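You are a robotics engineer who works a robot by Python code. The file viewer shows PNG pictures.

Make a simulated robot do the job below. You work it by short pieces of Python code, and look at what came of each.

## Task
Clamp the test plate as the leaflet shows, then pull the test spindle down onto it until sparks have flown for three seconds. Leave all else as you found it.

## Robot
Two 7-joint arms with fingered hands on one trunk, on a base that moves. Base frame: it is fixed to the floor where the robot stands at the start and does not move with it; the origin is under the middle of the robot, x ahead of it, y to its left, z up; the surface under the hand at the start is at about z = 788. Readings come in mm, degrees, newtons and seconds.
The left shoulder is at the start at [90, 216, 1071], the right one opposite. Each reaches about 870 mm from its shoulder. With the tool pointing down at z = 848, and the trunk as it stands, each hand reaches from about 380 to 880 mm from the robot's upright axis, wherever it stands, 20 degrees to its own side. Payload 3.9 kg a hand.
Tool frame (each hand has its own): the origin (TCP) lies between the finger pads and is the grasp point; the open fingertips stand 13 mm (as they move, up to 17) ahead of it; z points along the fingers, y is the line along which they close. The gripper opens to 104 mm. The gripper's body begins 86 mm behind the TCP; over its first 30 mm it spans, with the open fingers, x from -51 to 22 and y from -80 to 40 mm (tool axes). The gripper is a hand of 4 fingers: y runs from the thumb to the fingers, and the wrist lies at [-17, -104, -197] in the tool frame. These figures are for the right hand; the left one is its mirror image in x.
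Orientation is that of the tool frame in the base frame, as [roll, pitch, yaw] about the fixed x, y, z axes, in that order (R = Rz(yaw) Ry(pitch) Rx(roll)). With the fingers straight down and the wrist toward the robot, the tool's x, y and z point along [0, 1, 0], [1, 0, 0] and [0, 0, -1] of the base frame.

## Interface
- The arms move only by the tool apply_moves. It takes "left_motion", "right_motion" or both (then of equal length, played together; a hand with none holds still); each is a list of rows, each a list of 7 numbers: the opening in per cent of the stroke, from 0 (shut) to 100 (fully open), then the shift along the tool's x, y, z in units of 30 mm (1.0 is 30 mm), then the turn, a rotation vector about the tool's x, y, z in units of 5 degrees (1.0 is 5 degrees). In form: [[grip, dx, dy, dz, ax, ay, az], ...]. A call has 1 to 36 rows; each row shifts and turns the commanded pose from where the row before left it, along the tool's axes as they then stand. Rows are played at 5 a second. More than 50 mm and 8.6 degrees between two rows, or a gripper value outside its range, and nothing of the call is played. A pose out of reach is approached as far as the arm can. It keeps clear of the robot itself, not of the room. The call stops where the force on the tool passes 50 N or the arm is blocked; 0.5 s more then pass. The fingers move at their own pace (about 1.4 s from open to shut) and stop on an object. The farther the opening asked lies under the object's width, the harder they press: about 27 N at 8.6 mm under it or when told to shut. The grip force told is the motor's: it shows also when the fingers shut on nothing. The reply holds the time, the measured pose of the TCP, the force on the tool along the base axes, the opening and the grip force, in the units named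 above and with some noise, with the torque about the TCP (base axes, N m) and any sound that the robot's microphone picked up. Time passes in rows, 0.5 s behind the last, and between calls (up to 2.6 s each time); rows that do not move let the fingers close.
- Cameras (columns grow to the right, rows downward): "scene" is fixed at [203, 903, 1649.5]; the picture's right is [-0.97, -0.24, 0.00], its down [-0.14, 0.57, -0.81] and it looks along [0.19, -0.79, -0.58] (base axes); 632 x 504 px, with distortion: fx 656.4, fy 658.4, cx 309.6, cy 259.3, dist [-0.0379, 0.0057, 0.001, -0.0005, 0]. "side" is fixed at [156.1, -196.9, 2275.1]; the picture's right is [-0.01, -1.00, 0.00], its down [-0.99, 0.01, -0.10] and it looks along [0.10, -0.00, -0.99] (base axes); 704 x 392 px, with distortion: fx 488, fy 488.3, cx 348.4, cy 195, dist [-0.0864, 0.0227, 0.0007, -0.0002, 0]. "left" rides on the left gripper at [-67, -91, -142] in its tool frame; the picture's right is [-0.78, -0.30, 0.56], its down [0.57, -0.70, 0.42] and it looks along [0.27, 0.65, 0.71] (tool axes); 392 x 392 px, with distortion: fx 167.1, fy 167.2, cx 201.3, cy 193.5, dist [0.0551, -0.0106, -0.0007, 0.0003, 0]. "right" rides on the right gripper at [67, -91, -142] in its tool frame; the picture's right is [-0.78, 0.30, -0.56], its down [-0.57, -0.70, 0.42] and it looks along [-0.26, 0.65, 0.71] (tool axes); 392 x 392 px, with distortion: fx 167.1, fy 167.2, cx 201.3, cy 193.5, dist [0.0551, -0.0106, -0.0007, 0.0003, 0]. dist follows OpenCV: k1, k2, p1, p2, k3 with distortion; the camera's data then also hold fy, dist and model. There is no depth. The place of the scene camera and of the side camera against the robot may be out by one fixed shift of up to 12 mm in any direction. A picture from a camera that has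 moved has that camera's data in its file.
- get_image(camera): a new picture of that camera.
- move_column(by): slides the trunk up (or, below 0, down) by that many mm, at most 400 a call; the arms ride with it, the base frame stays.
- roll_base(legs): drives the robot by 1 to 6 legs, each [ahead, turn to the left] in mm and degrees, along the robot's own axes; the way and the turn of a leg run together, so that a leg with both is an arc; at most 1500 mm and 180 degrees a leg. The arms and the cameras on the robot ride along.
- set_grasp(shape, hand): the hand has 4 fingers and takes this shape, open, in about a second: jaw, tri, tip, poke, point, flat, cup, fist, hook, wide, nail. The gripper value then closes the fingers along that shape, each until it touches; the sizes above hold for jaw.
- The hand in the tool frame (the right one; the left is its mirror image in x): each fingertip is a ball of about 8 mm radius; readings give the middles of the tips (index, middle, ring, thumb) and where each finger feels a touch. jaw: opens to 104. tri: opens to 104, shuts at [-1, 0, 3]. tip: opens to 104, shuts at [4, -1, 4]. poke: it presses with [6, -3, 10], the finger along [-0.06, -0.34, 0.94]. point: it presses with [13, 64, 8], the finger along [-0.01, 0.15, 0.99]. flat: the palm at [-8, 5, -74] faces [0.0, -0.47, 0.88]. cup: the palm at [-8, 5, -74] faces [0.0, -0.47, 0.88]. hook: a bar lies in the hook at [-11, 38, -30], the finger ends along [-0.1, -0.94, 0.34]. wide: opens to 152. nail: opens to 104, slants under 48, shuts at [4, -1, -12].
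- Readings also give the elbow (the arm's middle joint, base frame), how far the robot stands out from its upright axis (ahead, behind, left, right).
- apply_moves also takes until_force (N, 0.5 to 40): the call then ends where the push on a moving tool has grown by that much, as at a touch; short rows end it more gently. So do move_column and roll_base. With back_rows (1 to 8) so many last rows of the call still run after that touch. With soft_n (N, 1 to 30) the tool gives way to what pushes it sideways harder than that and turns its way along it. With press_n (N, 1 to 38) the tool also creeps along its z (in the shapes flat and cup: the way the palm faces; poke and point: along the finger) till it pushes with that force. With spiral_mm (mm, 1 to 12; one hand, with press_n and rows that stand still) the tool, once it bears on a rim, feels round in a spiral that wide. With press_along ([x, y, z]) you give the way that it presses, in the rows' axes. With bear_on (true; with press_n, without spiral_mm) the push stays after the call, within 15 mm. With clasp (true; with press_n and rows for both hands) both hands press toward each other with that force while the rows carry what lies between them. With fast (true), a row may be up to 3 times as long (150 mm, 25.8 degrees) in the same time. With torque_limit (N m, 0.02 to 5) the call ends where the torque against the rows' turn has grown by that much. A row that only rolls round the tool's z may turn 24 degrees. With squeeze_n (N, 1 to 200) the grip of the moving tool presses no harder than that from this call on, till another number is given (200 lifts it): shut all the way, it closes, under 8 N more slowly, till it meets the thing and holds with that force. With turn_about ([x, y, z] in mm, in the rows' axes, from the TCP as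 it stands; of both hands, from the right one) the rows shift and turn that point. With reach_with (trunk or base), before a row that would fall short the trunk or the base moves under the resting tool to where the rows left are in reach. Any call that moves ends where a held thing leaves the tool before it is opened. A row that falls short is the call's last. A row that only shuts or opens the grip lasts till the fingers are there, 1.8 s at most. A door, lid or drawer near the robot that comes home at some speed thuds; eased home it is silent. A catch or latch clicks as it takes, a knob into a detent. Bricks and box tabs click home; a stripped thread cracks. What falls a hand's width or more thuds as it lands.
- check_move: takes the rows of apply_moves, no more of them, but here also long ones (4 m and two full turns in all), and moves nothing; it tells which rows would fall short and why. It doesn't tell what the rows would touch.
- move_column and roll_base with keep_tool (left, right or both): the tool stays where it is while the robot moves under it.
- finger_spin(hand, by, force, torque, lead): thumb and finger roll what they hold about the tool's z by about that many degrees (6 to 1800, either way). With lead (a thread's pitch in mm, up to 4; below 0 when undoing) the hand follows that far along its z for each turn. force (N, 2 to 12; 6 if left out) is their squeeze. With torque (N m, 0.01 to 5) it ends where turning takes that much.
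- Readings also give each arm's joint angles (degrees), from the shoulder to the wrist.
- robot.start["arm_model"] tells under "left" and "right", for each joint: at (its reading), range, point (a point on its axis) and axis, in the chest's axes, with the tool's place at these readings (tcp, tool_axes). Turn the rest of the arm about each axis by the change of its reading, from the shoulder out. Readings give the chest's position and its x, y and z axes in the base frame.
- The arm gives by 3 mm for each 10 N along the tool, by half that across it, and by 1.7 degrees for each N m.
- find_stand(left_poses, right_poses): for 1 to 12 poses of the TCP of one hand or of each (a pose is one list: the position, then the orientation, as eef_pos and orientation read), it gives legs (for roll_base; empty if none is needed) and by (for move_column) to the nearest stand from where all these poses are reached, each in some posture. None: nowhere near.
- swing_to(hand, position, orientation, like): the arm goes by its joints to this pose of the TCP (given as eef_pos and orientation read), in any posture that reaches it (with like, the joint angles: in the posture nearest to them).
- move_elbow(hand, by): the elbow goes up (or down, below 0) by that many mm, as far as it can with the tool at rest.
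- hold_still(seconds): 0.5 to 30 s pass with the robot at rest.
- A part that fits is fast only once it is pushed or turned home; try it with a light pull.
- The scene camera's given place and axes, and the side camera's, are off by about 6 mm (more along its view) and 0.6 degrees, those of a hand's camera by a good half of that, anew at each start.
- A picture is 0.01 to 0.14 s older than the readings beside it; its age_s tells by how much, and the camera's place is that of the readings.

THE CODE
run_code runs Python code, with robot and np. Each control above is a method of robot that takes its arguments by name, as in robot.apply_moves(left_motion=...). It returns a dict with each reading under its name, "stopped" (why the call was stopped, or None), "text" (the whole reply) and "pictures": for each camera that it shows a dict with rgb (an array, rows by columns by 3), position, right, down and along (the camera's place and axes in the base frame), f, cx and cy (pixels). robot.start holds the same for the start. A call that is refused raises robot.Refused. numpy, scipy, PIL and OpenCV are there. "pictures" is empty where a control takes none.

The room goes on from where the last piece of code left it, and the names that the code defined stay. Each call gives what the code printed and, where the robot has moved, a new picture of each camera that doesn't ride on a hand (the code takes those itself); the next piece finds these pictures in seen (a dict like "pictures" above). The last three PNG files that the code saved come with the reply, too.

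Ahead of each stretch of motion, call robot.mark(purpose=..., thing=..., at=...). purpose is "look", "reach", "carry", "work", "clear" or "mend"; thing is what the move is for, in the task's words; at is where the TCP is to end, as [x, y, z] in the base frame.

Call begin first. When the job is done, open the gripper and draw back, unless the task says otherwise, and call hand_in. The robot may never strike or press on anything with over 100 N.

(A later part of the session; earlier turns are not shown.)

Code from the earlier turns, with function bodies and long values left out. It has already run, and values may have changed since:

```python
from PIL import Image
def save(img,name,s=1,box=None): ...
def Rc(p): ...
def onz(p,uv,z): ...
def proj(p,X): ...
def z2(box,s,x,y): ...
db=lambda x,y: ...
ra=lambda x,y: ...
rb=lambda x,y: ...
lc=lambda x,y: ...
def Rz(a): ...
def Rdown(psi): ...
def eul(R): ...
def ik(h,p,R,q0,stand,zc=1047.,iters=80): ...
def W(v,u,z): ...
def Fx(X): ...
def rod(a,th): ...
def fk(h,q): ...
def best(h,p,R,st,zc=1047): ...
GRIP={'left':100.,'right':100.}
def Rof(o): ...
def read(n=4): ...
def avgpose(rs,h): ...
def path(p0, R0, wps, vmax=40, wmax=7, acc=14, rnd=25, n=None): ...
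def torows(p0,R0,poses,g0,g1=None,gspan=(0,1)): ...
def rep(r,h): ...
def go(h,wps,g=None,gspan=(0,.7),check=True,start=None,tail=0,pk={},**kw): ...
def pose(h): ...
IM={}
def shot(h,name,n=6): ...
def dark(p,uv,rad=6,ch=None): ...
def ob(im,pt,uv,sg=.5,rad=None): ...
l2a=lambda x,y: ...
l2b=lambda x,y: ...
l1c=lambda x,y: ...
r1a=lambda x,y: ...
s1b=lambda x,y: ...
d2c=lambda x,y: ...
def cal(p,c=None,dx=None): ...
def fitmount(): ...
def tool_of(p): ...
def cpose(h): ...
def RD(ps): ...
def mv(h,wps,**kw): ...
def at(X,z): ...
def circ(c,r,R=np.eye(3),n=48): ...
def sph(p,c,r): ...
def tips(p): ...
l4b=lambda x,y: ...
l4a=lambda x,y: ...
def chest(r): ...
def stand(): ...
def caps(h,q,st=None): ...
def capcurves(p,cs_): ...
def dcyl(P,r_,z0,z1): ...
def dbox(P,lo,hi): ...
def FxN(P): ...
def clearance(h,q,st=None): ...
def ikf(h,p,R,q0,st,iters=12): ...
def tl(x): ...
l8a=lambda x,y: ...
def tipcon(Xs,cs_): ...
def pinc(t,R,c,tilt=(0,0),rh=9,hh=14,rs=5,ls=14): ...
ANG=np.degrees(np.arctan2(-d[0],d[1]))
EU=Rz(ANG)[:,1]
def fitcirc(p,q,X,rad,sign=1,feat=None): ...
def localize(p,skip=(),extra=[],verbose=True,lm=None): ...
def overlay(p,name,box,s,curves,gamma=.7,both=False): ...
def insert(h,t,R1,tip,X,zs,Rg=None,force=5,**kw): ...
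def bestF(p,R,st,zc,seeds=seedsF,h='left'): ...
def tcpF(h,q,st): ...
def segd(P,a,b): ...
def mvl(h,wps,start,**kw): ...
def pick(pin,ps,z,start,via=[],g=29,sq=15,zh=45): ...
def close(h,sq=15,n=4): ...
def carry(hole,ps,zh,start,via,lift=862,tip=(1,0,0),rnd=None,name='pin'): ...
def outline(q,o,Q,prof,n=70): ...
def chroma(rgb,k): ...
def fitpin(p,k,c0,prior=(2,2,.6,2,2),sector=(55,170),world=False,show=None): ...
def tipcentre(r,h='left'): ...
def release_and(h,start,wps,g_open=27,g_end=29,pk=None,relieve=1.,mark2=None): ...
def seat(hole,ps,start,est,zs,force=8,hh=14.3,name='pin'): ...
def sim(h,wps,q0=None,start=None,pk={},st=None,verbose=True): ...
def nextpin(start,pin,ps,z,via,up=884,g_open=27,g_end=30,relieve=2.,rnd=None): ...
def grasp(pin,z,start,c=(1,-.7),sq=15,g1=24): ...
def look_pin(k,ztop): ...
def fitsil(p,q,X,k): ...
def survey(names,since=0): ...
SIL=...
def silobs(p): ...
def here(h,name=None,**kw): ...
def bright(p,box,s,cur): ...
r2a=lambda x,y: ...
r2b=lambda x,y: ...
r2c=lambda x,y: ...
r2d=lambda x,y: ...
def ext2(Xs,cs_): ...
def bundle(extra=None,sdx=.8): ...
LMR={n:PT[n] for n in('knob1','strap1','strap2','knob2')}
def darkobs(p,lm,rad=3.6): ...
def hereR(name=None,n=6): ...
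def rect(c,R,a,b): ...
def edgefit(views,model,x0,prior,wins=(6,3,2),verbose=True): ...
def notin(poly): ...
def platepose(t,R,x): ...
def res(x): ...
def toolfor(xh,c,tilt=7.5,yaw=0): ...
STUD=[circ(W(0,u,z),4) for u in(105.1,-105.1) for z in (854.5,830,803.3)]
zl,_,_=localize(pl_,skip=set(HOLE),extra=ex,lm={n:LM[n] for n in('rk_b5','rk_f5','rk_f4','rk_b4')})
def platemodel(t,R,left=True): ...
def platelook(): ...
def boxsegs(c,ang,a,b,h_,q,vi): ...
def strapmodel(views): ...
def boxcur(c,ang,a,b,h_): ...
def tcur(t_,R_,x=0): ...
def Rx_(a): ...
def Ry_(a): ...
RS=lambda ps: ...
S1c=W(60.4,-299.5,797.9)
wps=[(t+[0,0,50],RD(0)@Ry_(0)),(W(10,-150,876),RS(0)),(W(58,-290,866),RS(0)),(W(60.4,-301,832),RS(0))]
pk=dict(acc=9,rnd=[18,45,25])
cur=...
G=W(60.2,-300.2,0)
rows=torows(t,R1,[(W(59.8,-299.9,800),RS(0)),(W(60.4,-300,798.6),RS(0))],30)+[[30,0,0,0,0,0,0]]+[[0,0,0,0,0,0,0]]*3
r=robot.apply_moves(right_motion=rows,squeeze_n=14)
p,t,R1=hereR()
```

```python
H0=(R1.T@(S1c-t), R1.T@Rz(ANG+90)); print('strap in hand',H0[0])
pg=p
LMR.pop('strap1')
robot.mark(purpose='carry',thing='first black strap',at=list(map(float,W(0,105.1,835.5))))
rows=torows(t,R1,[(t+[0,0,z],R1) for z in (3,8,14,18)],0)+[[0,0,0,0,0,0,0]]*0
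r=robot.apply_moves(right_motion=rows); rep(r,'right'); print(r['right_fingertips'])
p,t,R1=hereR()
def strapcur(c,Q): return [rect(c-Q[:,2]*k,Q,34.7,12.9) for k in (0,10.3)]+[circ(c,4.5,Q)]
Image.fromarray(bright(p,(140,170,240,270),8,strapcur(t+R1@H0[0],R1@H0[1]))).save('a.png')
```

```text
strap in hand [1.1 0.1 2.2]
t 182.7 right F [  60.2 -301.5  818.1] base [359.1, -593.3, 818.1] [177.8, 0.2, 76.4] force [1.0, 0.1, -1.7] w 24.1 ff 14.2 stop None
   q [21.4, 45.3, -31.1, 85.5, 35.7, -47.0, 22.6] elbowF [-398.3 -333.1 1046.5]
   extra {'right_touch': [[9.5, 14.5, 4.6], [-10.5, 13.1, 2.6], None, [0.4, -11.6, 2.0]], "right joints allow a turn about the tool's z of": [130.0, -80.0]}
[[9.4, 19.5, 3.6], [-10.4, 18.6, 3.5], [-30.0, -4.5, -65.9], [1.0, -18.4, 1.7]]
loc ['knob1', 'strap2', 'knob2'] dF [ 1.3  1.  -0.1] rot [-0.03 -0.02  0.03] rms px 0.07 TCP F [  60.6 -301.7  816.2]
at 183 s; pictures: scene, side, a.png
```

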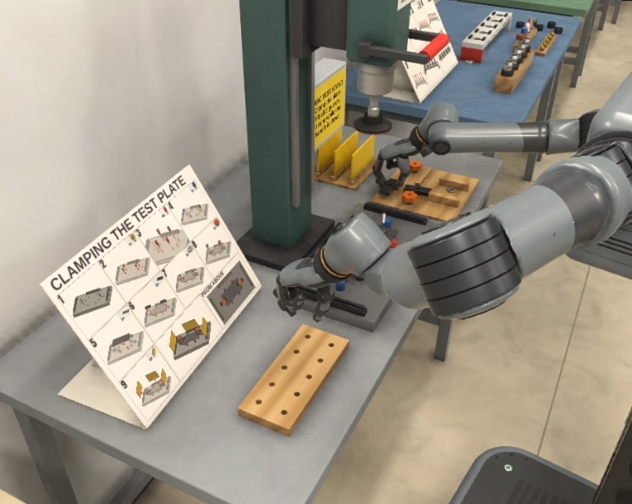

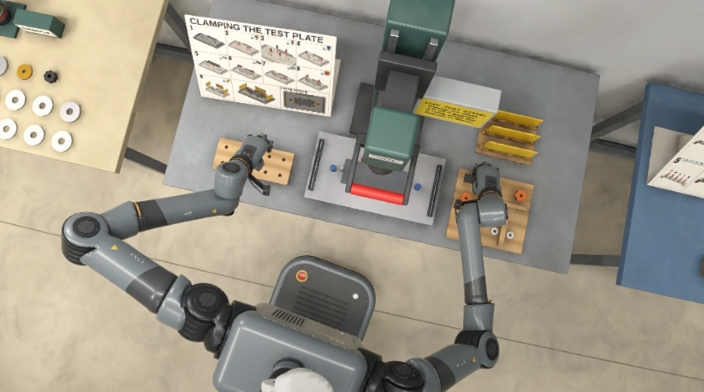

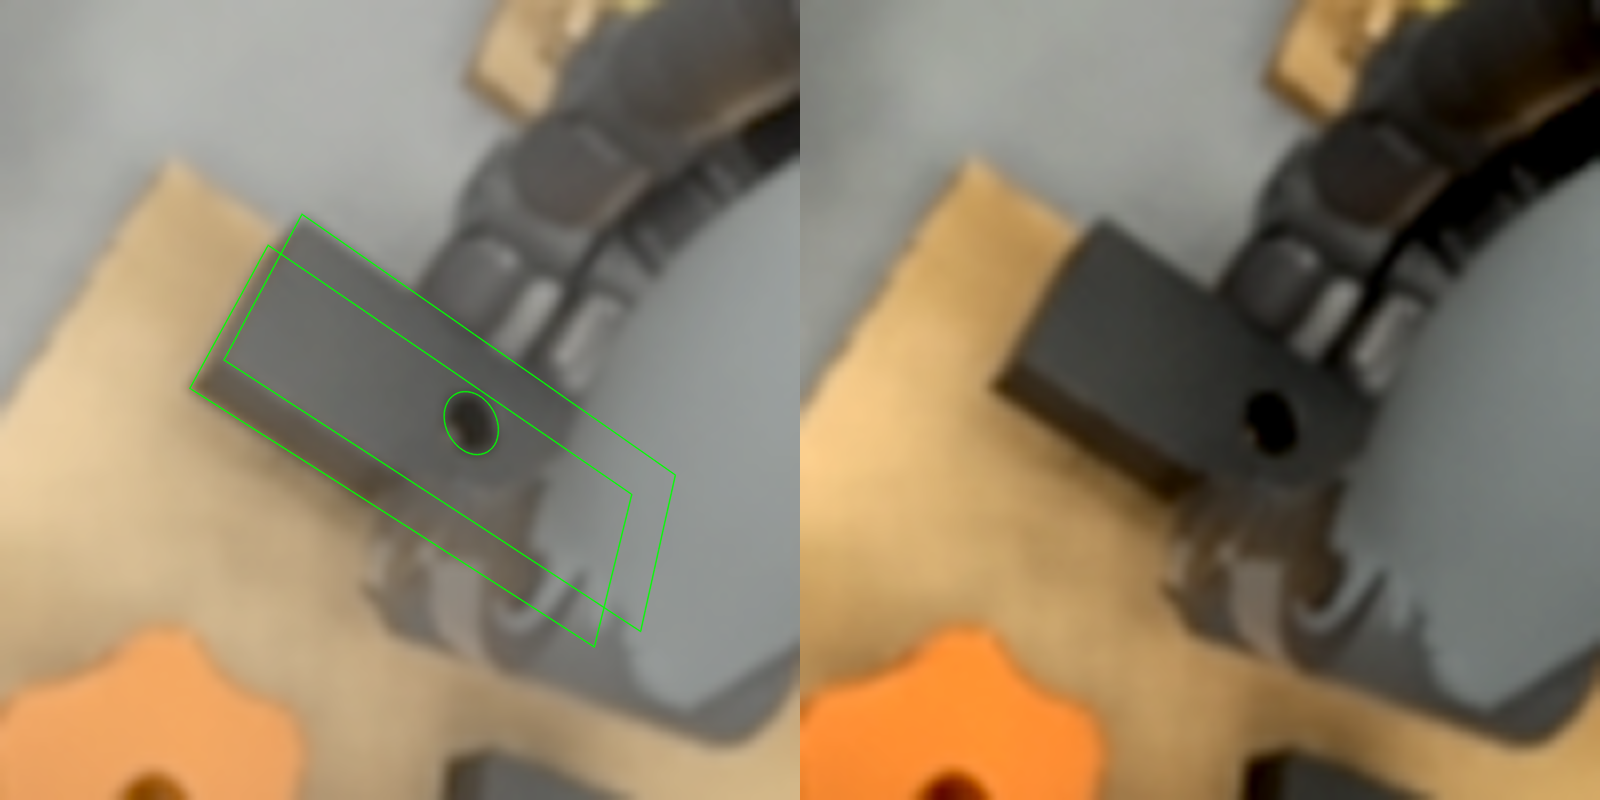

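```python
def toolfor_strap(v,u,ztop,H,ang=90):
    Q=Rz(ANG+ang); R=Q@H[1].T; return W(v,u,ztop)-R@H[0],R
g,Rg=toolfor_strap(0,105.1,871.5,H0); print(Fx(g),eul(Rg))
wps=[(W(52,-290,862),Rg),(W(5,-160,886),Rg),(W(-18,0,880),Rg),(at(g,880)-8*EU,Rg),(g,Rg)]
pk=dict(acc=7,vmax=34,rnd=[25,45,45,8])
sim('right',wps,start=(t,R1),pk=pk)
r=go('right',wps,start=(t,R1),pk=pk); print(r['right_fingertips'])
for k in [k for k in SIL if k.startswith('rest')]: SIL.pop(k)
p,t,R1=hereR()
c_=t+R1@H0[0]; print('strap top centre',Fx(c_))
Image.fromarray(bright(p,(140,170,240,270),8,strapcur(c_,R1@H0[1])+STUD)).save('a.png'); save(p,'b.png',2.5)
lp=shot('left','lq2'); save(lp,'c.png',2.5)
```

```text
[ -0.2 104.1 873.7] [177.9   0.1  76.4]
clear (40, 'disc') at [ -9.3  47.2 880. ] end (57, 'disc') ikerr 0.0 min|q6| 48 maxdq 5 margin 30 [ 31.1  11.5 -57.5  96.2  -1.4 -80.7  60.7]
t 186.8 right F [ -1.8 103.6 875.7] base [393.4, -184.9, 875.7] [177.8, 0.3, 76.4] force [0.2, -1.4, -1.4] w 24.2 ff 13.6 stop None
   q [32.0, 12.5, -58.6, 96.9, -0.6, -81.1, 61.9] elbowF [-332.6 -177.2  999.2]
   extra {'right_touch': [[8.1, 13.5, 3.1], [-11.0, 14.1, 2.6], None, [0.5, -12.2, 1.9]], "right joints allow a turn about the tool's z of": [50.0, -160.0]}
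[[9.4, 19.5, 3.6], [-12.3, 19.5, 4.0], [-30.0, -4.5, -65.9], [1.0, -18.4, 1.7]]
loc ['s_pinLf', 's_pinRf', 's_heelL'] dF [ 1.3  0.3 -1.6] rot [ 0.06 -0.07  0.23] rms px 0.28 TCP F [ -1.3 103.  873. ]
strap top centre [ -1.1 104.1 870.8]
at 187 s; pictures: scene, side, a.png, b.png, c.png
```

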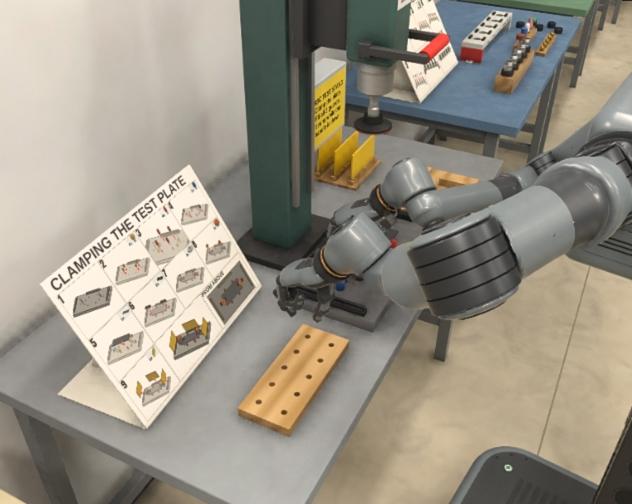

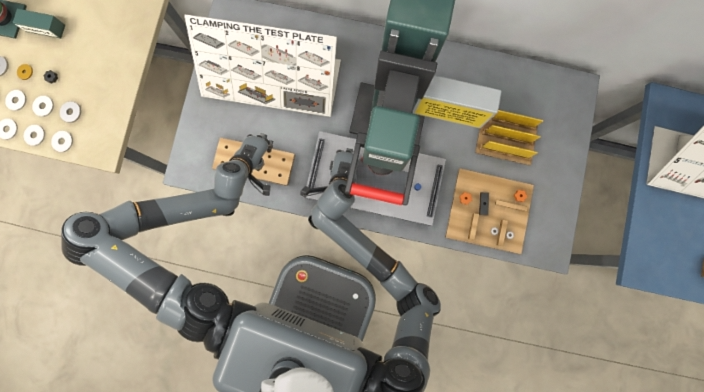

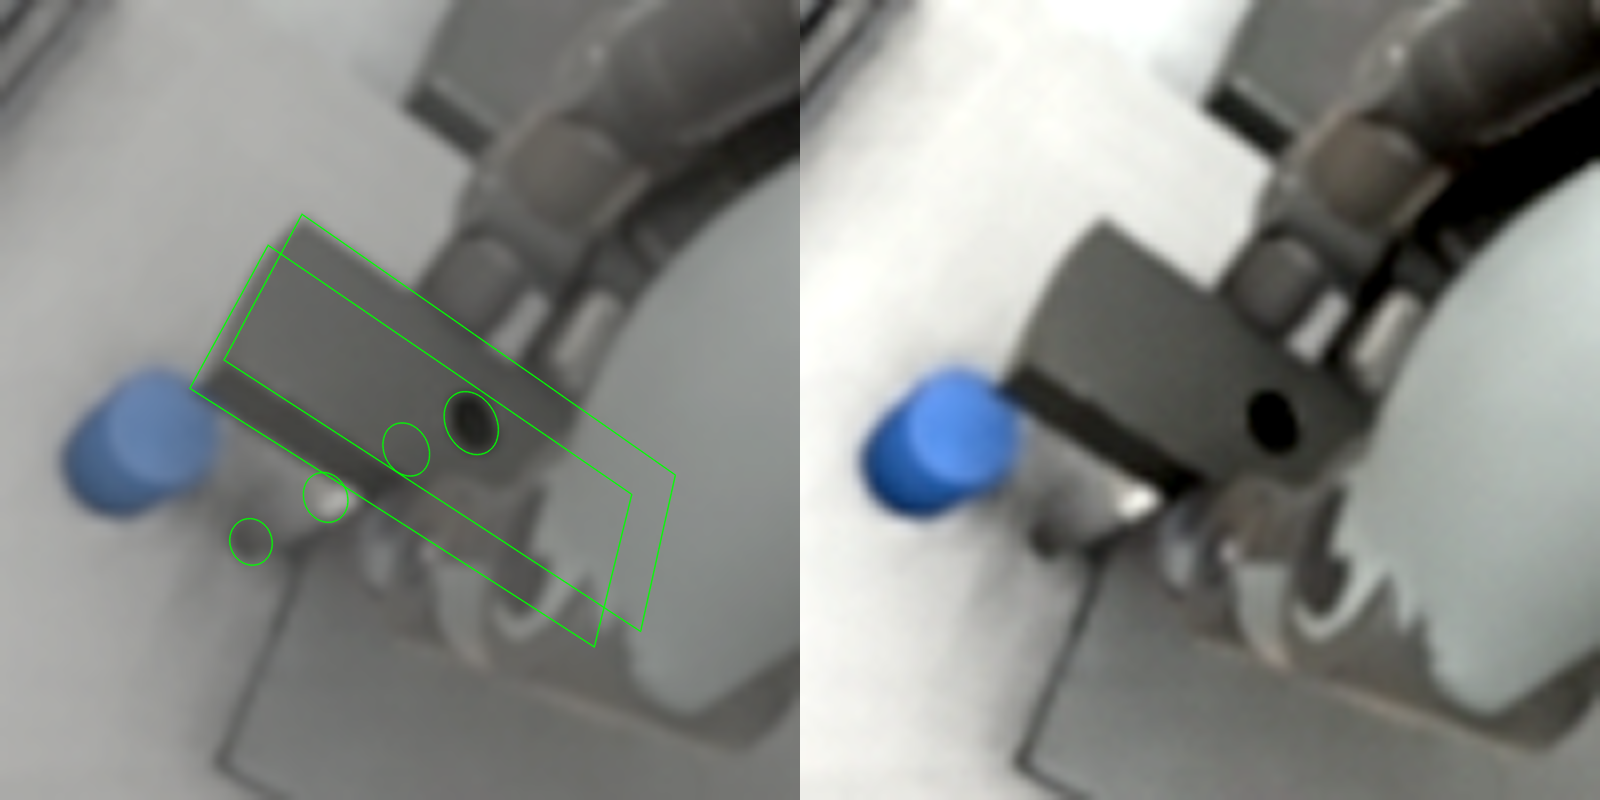

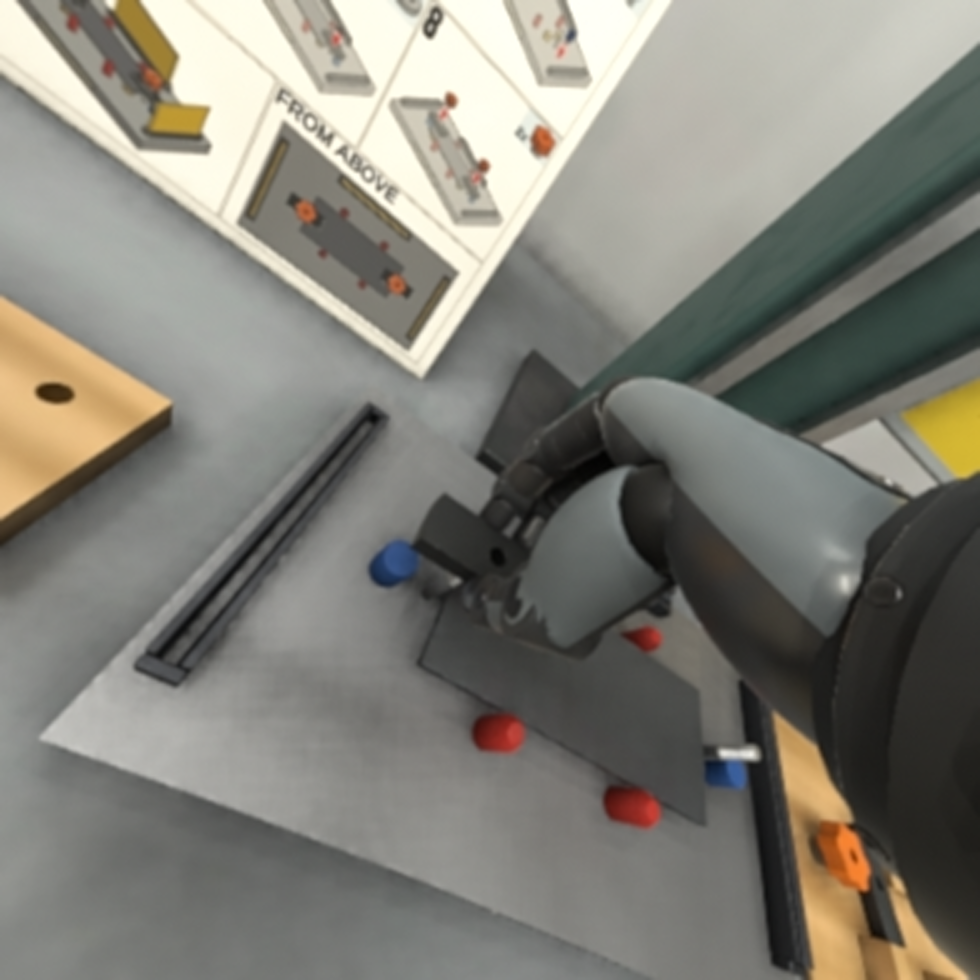

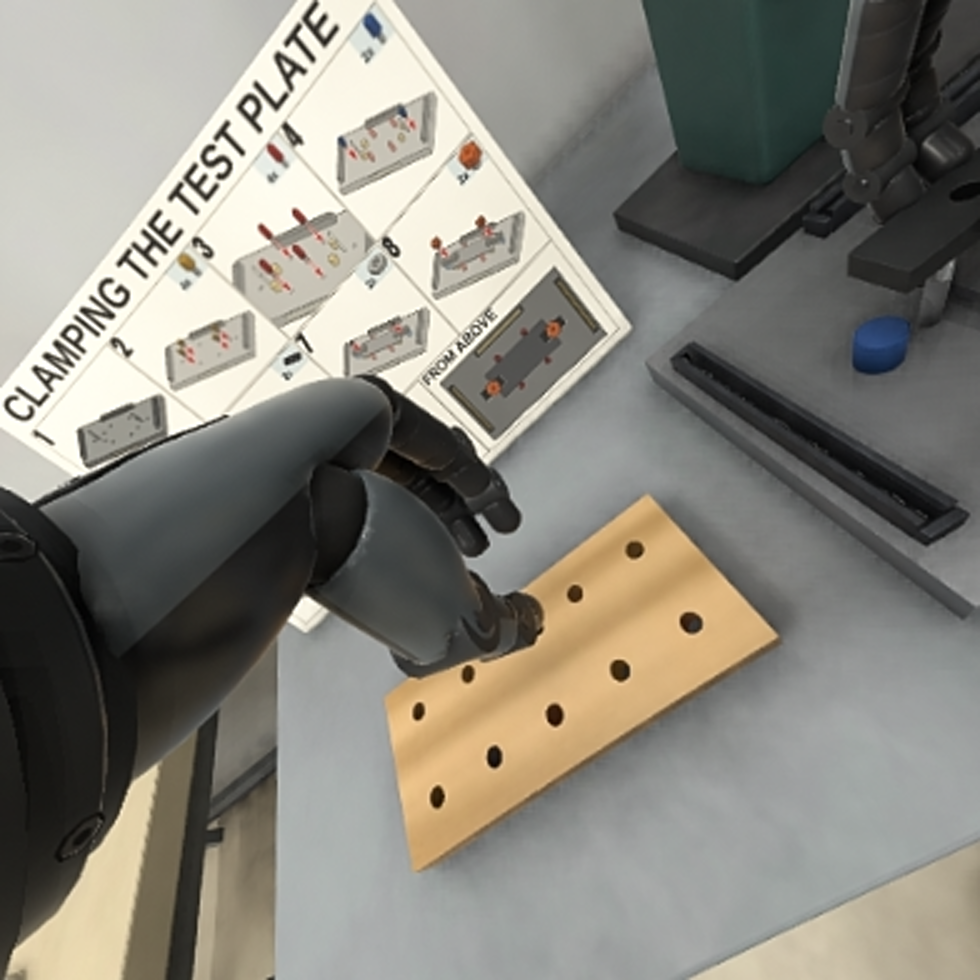

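```python
lp=shot('left','lq2',8); lp['loc']=(zl,None,None)
heel=[circ(W(0,130.7,822.6),9.3)]
Image.fromarray(bright(lp,(322,55,392,160),9,strapcur(c_,R1@H0[1])+STUD+heel)).save('a.png')
pins=[circ(W(a_,b_,z_),7.5) for a_ in(-46.7,46.7) for b_ in(-45.9,45.9) for z_ in(803.3,)]
Image.fromarray(bright(p,(140,200,320,340),4,STUD+heel+pins+[circ(W(0,-130.7,822.6),9.3)])).save('b.png')
# second localisation with fresh picture
p,t,R1=hereR(n=8); c_=t+R1@H0[0]; print(Fx(c_))
```

```text
code16:10: RuntimeWarning: divide by zero encountered in divide
  m=np.clip(((bg-w)/(bg-lo)-.2)/.5,0,1)*(d<=rad)
code16:10: RuntimeWarning: invalid value encountered in divide
  m=np.clip(((bg-w)/(bg-lo)-.2)/.5,0,1)*(d<=rad)
Traceback (most recent call last):
  File "code100", line 8, in <module>
    p,t,R1=hereR(n=8); c_=t+R1@H0[0]; print(Fx(c_))
           ~~~~~^^^^^
  File "code76", line 16, in hereR
    p=shot('right',name or 'x%d'%len(IM),n); z,t,R=localize(p,skip=set(LM),extra=darkobs(p,LMR)+silobs(p)); return p,t,R
                                                                                 ~~~~~~~^^^^^^^
  File "code76", line 11, in darkobs
    rr=max(rad,1.5*4.3*167/np.dot(X-q['position'],q['along'])); d=np.array(dark(p,uv,rr,ch=0)); g=p['rgb'][...,0].astype(float)
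                                                                           ~~~~^^^^^^^^^^^^^^
  File "code16", line 6, in dark
    x0,y0=int(round(u)),int(round(v)); R=int(rad+2)
              ~~~~~^^^
ValueError: cannot convert float NaN to integer
at 187 s; pictures: a.png, b.png
```

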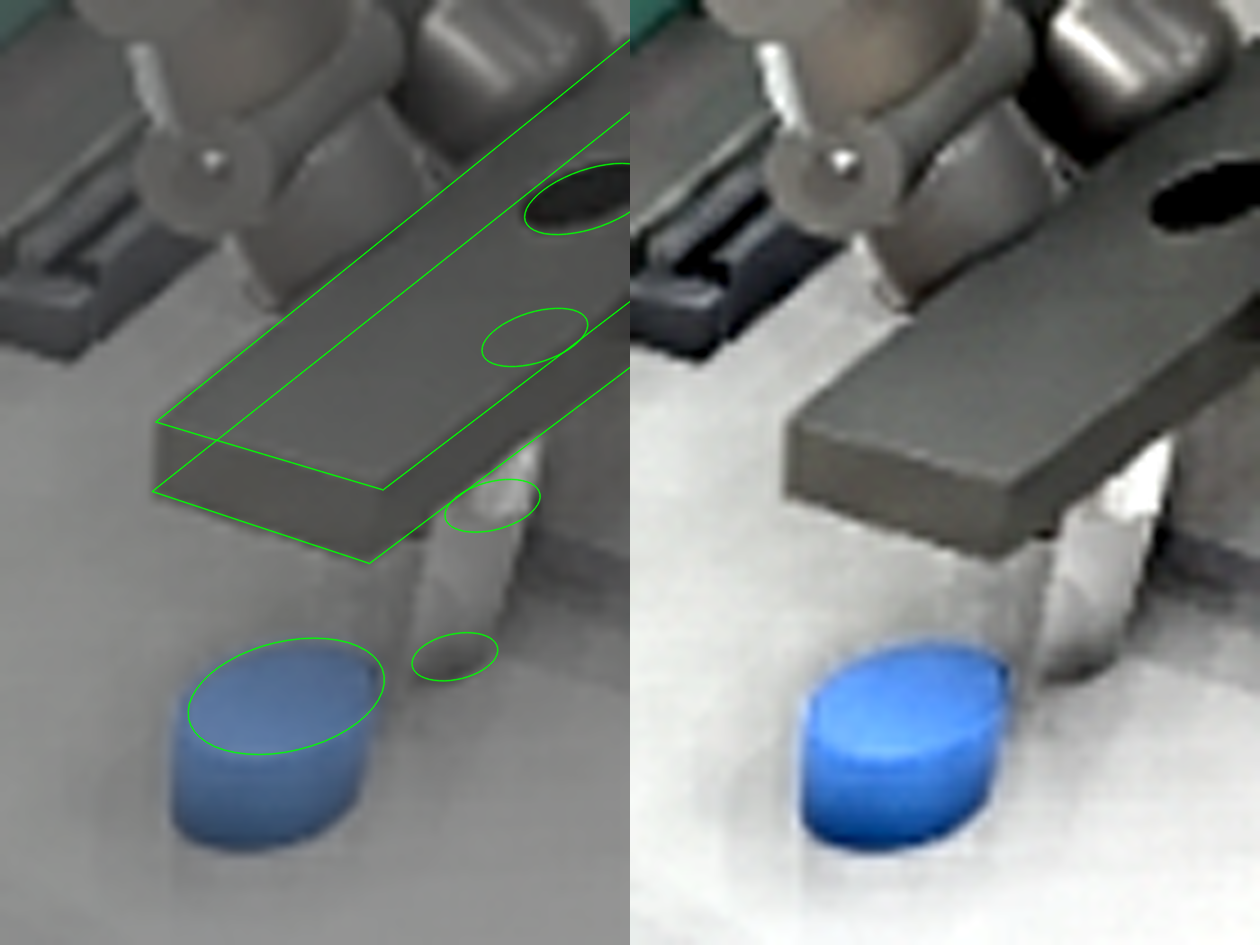

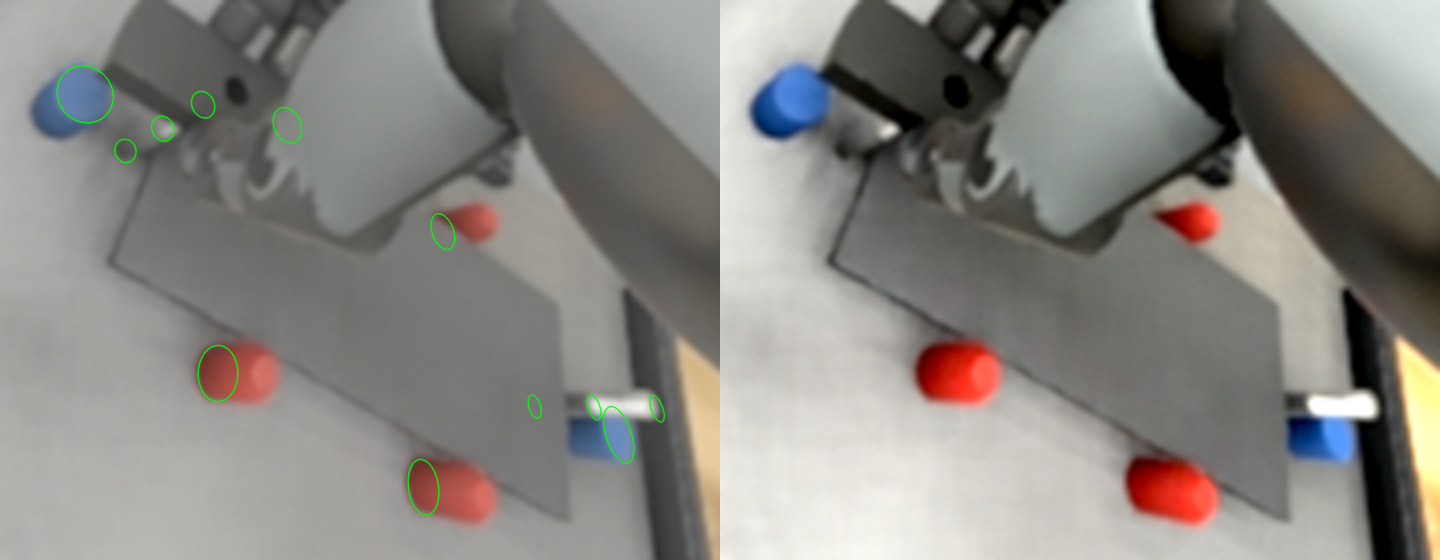

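```python
_darkobs0=darkobs
def darkobs(p,lm,rad=3.6):
    out=[]
    for n,X in lm.items():
        try:
            with np.errstate(all='ignore'): out+=_darkobs0(p,{n:X},rad)
        except Exception: pass
    return out
p,t,R1=hereR(n=8); c_=t+R1@H0[0]; print(Fx(c_))
g,Rg=toolfor_strap(0.1,105.1,866,H0)
rows=torows(t,R1,[(at(g,g[2]+2.5),Rg),(g,Rg)],0)
r=robot.apply_moves(right_motion=rows); rep(r,'right')
p,t,R1=hereR(n=8); c_=t+R1@H0[0]; print(Fx(c_))
lp=shot('left','lq2',8); lp['loc']=(zl,None,None)
Image.fromarray(bright(lp,(322,55,392,160),9,strapcur(c_,R1@H0[1])+STUD+heel)).save('a.png')
```

```text
loc ['s_pinLf', 's_pinRf', 's_heelL'] dF [ 1.3  0.3 -1.6] rot [ 0.06 -0.07  0.23] rms px 0.28 TCP F [ -1.3 103.1 873. ]
[ -1.1 104.1 870.8]
t 187.7 right F [ -0.8 104.5 870.4] base [394.6, -184.3, 870.4] [177.8, 0.3, 76.4] force [-0.3, -0.5, -1.6] w 24.2 ff 13.7 stop None
   q [32.0, 12.2, -58.8, 95.9, -0.8, -80.3, 62.1] elbowF [-329.3 -173.3  998.1]
   extra {'right_touch': [[8.1, 14.0, 3.4], [-10.6, 14.6, 3.2], None, [-0.6, -11.7, 1.7]], "right joints allow a turn about the tool's z of": [50.0, -160.0]}
loc ['s_pinLf', 's_pinRf', 's_heelL'] dF [ 1.5  1.2 -1.6] rot [ 0.08 -0.08  0.22] rms px 0.32 TCP F [  0.1 105.  868.2]
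[  0.4 106.  866. ]
at 188 s; pictures: scene, side, a.png
```

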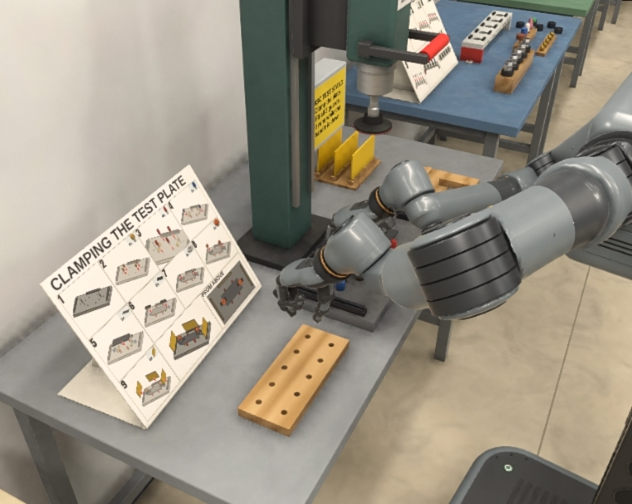

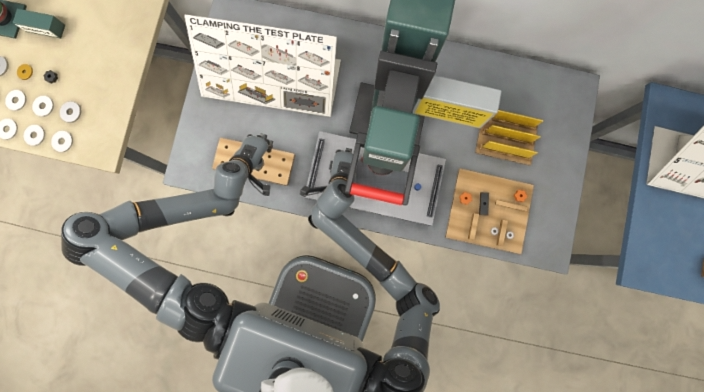

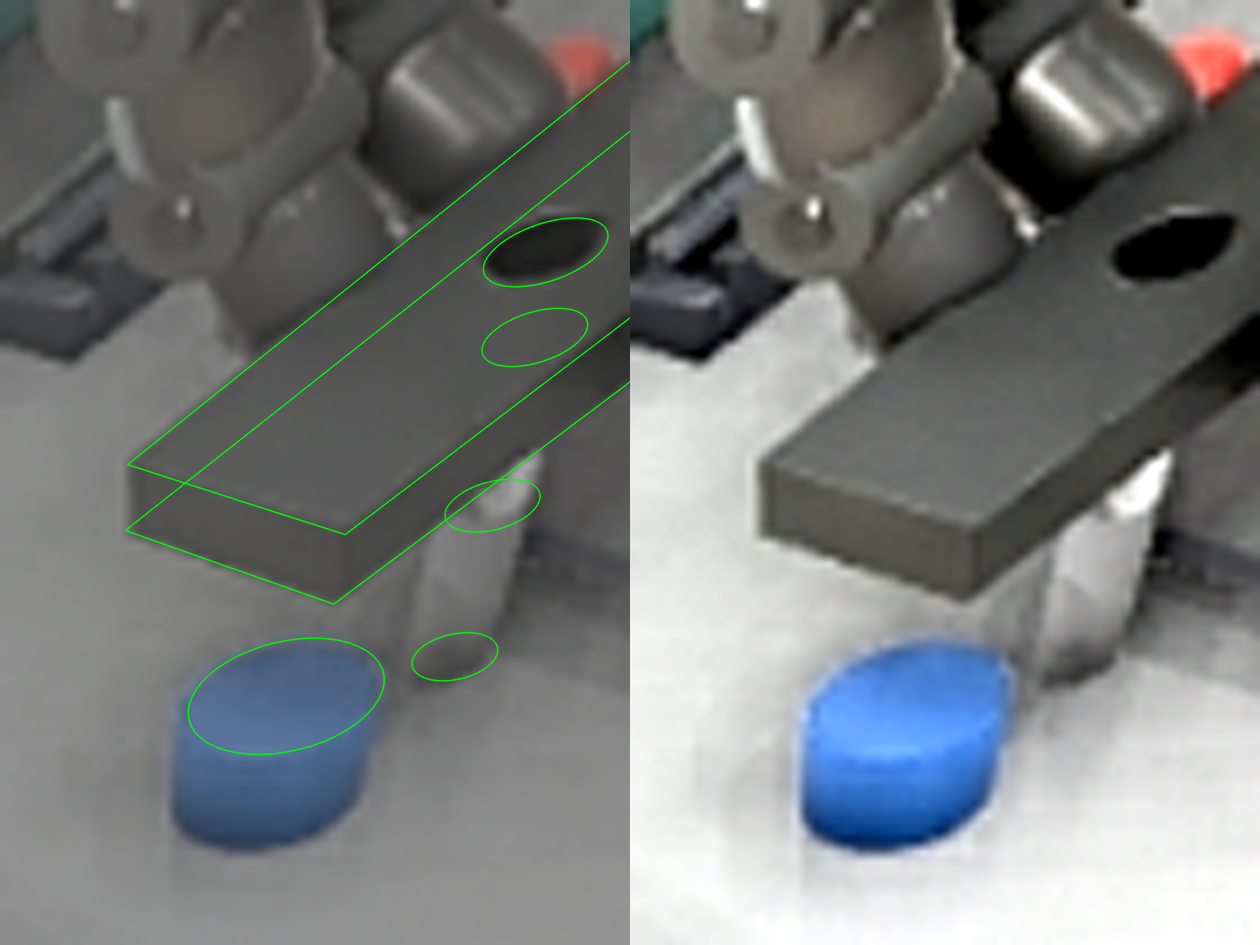

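```python
g,Rg=toolfor_strap(0.2,105.4,866,H0); dzt=g[2]-866
rows=torows(t,R1,[(at(g,z+dzt),Rg) for z in (864.5,863,861.5,860,858,855,851,846,841,837,835,833.5,832,831)],0)
r=robot.apply_moves(right_motion=rows,until_force=3.5); rep(r,'right'); print(r['right_fingertips'],r['right_wrist_torque'])
p,t,R1=hereR(n=8); c_=t+R1@H0[0]; print(Fx(c_))
lp=shot('left','lq2',8); lp['loc']=(zl,None,None)
Image.fromarray(bright(lp,(322,65,392,170),9,strapcur(c_,R1@H0[1])+STUD+heel)).save('a.png')
Image.fromarray(bright(p,(140,170,240,270),8,strapcur(c_,R1@H0[1])+STUD)).save('b.png')
```

```text
t 191.1 right F [ -0.1 104.3 838.7] base [395.2, -184.6, 838.7] [177.8, 0.2, 76.4] force [0.3, 0.6, -0.9] w 24.2 ff 13.9 stop stopped in row 14 (right hand): the force on the tool changed by as much as was asked; the commanded pose now lies on the row's line, as far along as the tool got
   q [30.5, 11.9, -60.2, 91.8, -2.6, -75.7, 63.6] elbowF [-338.  -173.5  997.1]
   extra {'right_touch': [[9.2, 14.3, 3.2], [-11.1, 14.2, 3.0], None, [-0.1, -12.0, 2.1]], "right joints allow a turn about the tool's z of": [50.0, -150.0], 'stopped in row 14 (right hand)': "the force on the tool changed by as much as was asked; the commanded pose now lies on the row's line, as far along as the tool got"}
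[[9.4, 19.5, 3.6], [-12.3, 19.5, 4.0], [-30.0, -4.5, -65.9], [1.0, -18.4, 1.7]] [-0.01, -0.04, -0.01]
loc ['s_pinLf', 's_pinRf'] dF [ 0.5  0.3 -1.1] rot [ 0.07 -0.04  0.35] rms px 0.32 TCP F [  0.5 104.5 836.1]
[  0.8 105.6 833.9]
at 191 s; pictures: scene, side, a.png, b.png
```

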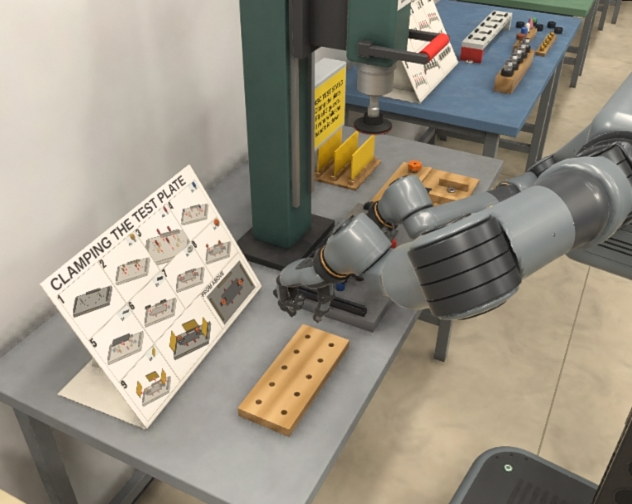

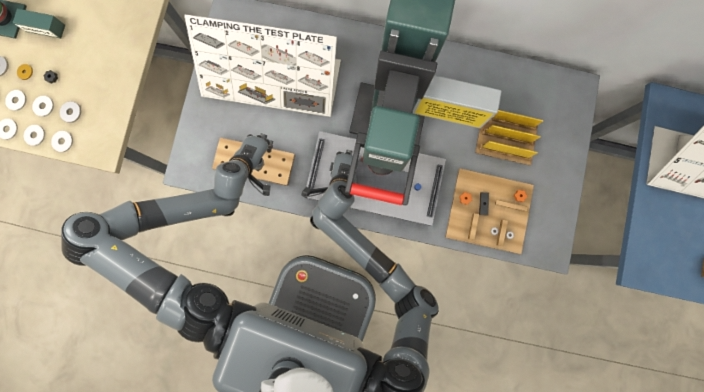

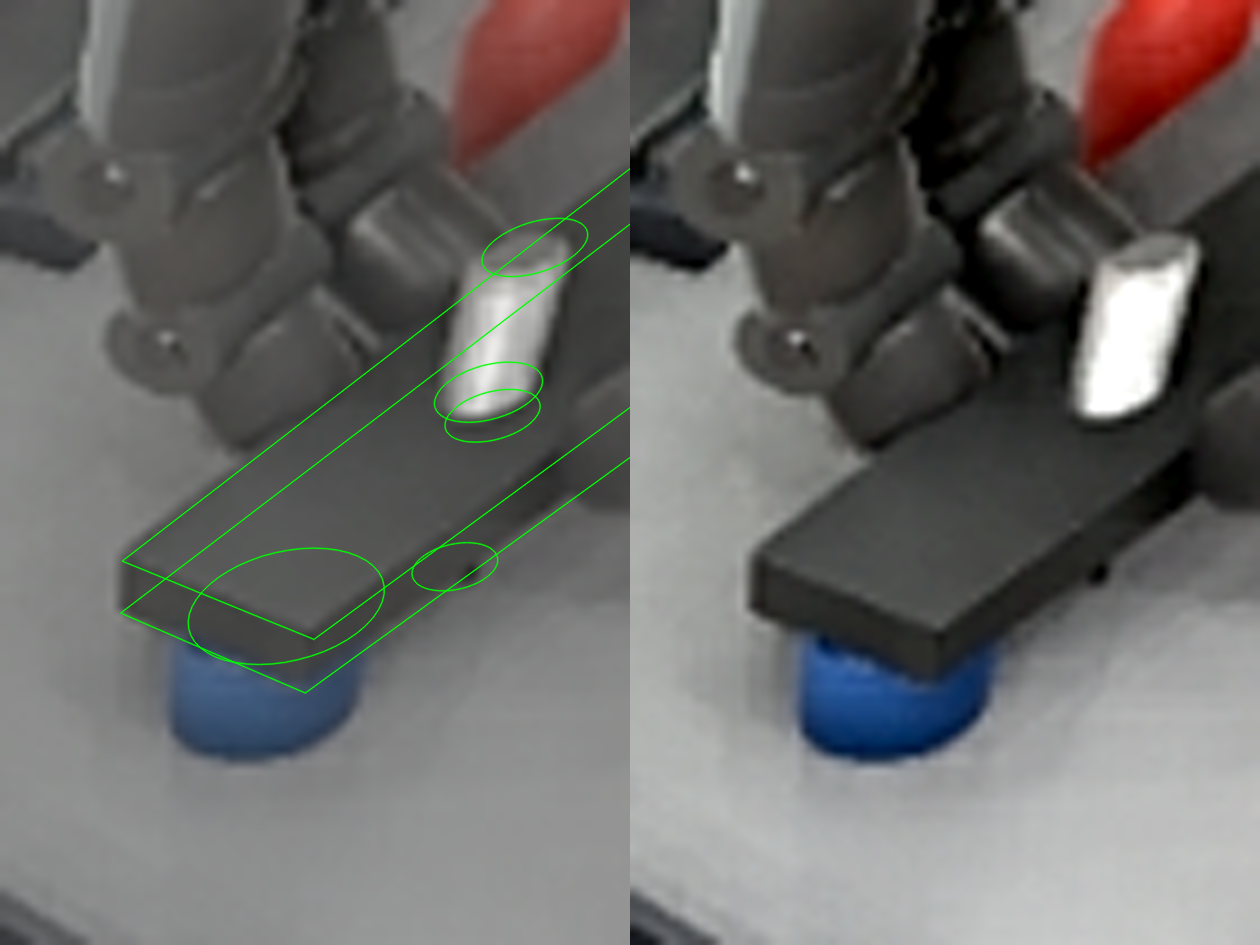

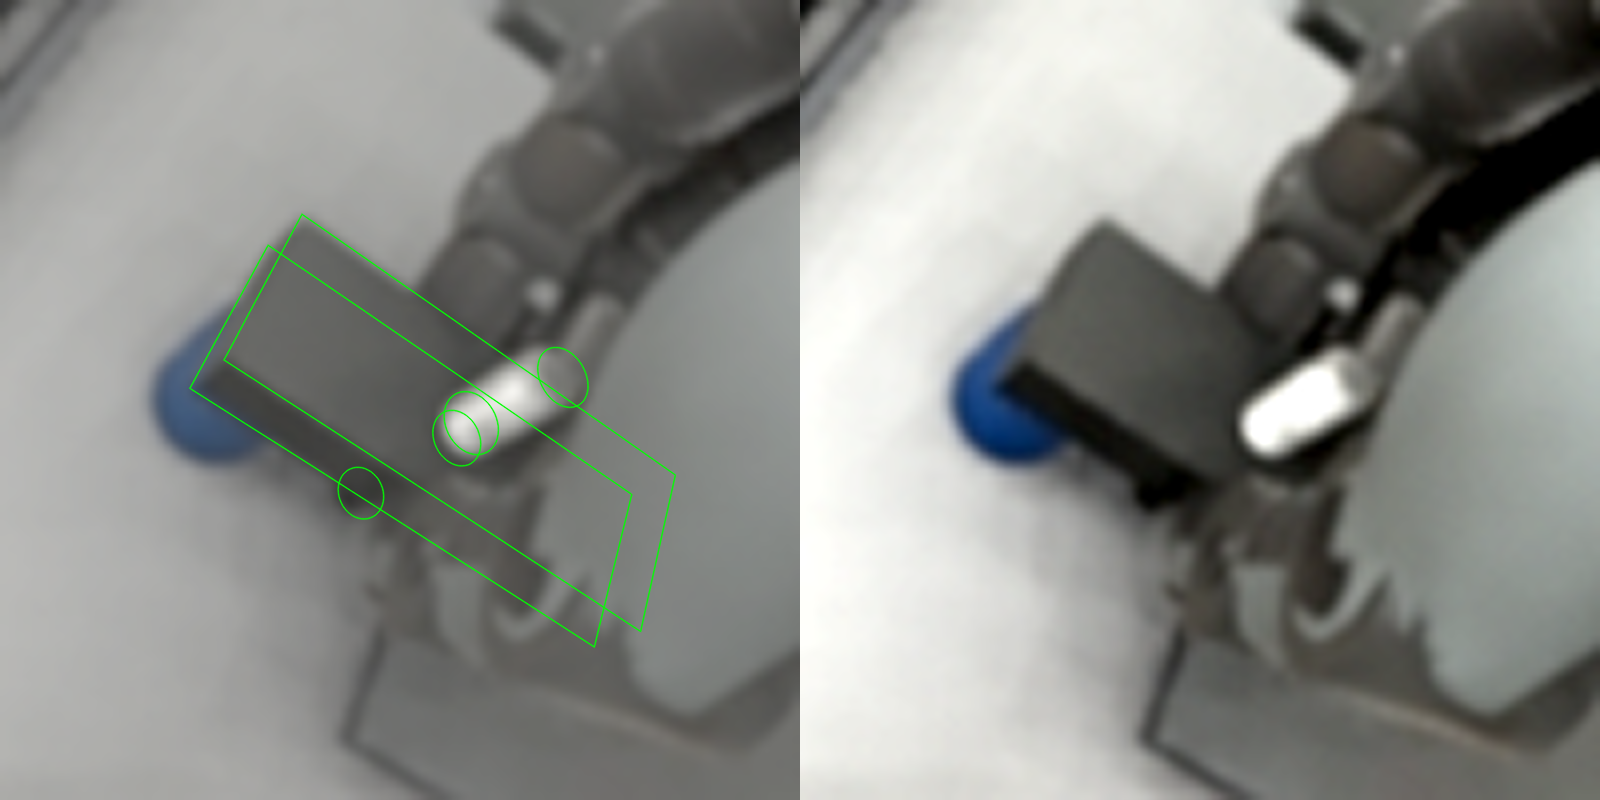

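```python
def onplane(q,uv,P0_,n):
    o=np.array(q['position']); d=onz(q,uv,700)-o; return o+d*np.dot(P0_-o,n)/np.dot(d,n)
for nm,xy,xo in [('DIP',(165,347),17),('PIP',(112,180),18),('under1',(197,412),16),('under2',(238,447),15),('dipLow',(150,395),17)]:
    X=onplane(zl,z2((322,65,392,170),9,*xy),t+R1@[xo,0,0],R1[:,0]); print(nm,(R1.T@(X-t)).round(1))
names=[k for k,v in IM.items() if v.get('h')=='right' and 'loc' in v]; print([(k,Fx(IM[k]['loc'][1]).round()) for k in names])
bar=[rect(W(10,-428.5,z),Rz(ANG),7,49.5) for z in(787.5,795)]
ims=[IM[k] for k in names if Fx(IM[k]['loc'][1])[1]<-250]
out=[]
for im in ims[:1]+ims[-4:-2]:
    c0=proj(im['loc'][0],W(10,-385,792))[0].astype(int); out.append(bright(im,(c0[0]-25,c0[1]-20,c0[0]+45,c0[1]+25),10,bar))
Image.fromarray(np.vstack(out)).save('a.png')
```

```text
DIP [17.  27.3 -9.8]
PIP [ 18.   35.4 -33.4]
under1 [16.  22.9  0.5]
under2 [15.  17.6  5.3]
dipLow [17.  28.8 -0.9]
[('r0', array([  29., -207.,  986.])), ('r1', array([-260., -439.,  988.])), ('r2', array([ -78., -369.,  886.])), ('x53', array([ -80., -370.,  812.])), ('x54', array([ -79., -370.,  811.])), ('x55', array([ -79., -370.,  871.])), ('x56', array([ -1.,  -2., 862.])), ('x58', array([ -3.,  -1., 835.])), ('x60', array([ -2.,  -0., 818.])), ('x62', array([ -2.,   0., 819.])), ('x66', array([  60., -300.,  828.])), ('x67', array([  59., -300.,  801.])), ('x68', array([  60., -301.,  800.])), ('x69', array([  61., -302.,  816.])), ('x70', array([ -1., 103., 873.])), ('x73', array([ -1., 103., 873.])), ('x74', array([  0., 105., 868.])), ('x75', array([  1., 105., 836.]))]
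at 191 s; pictures: a.png
```

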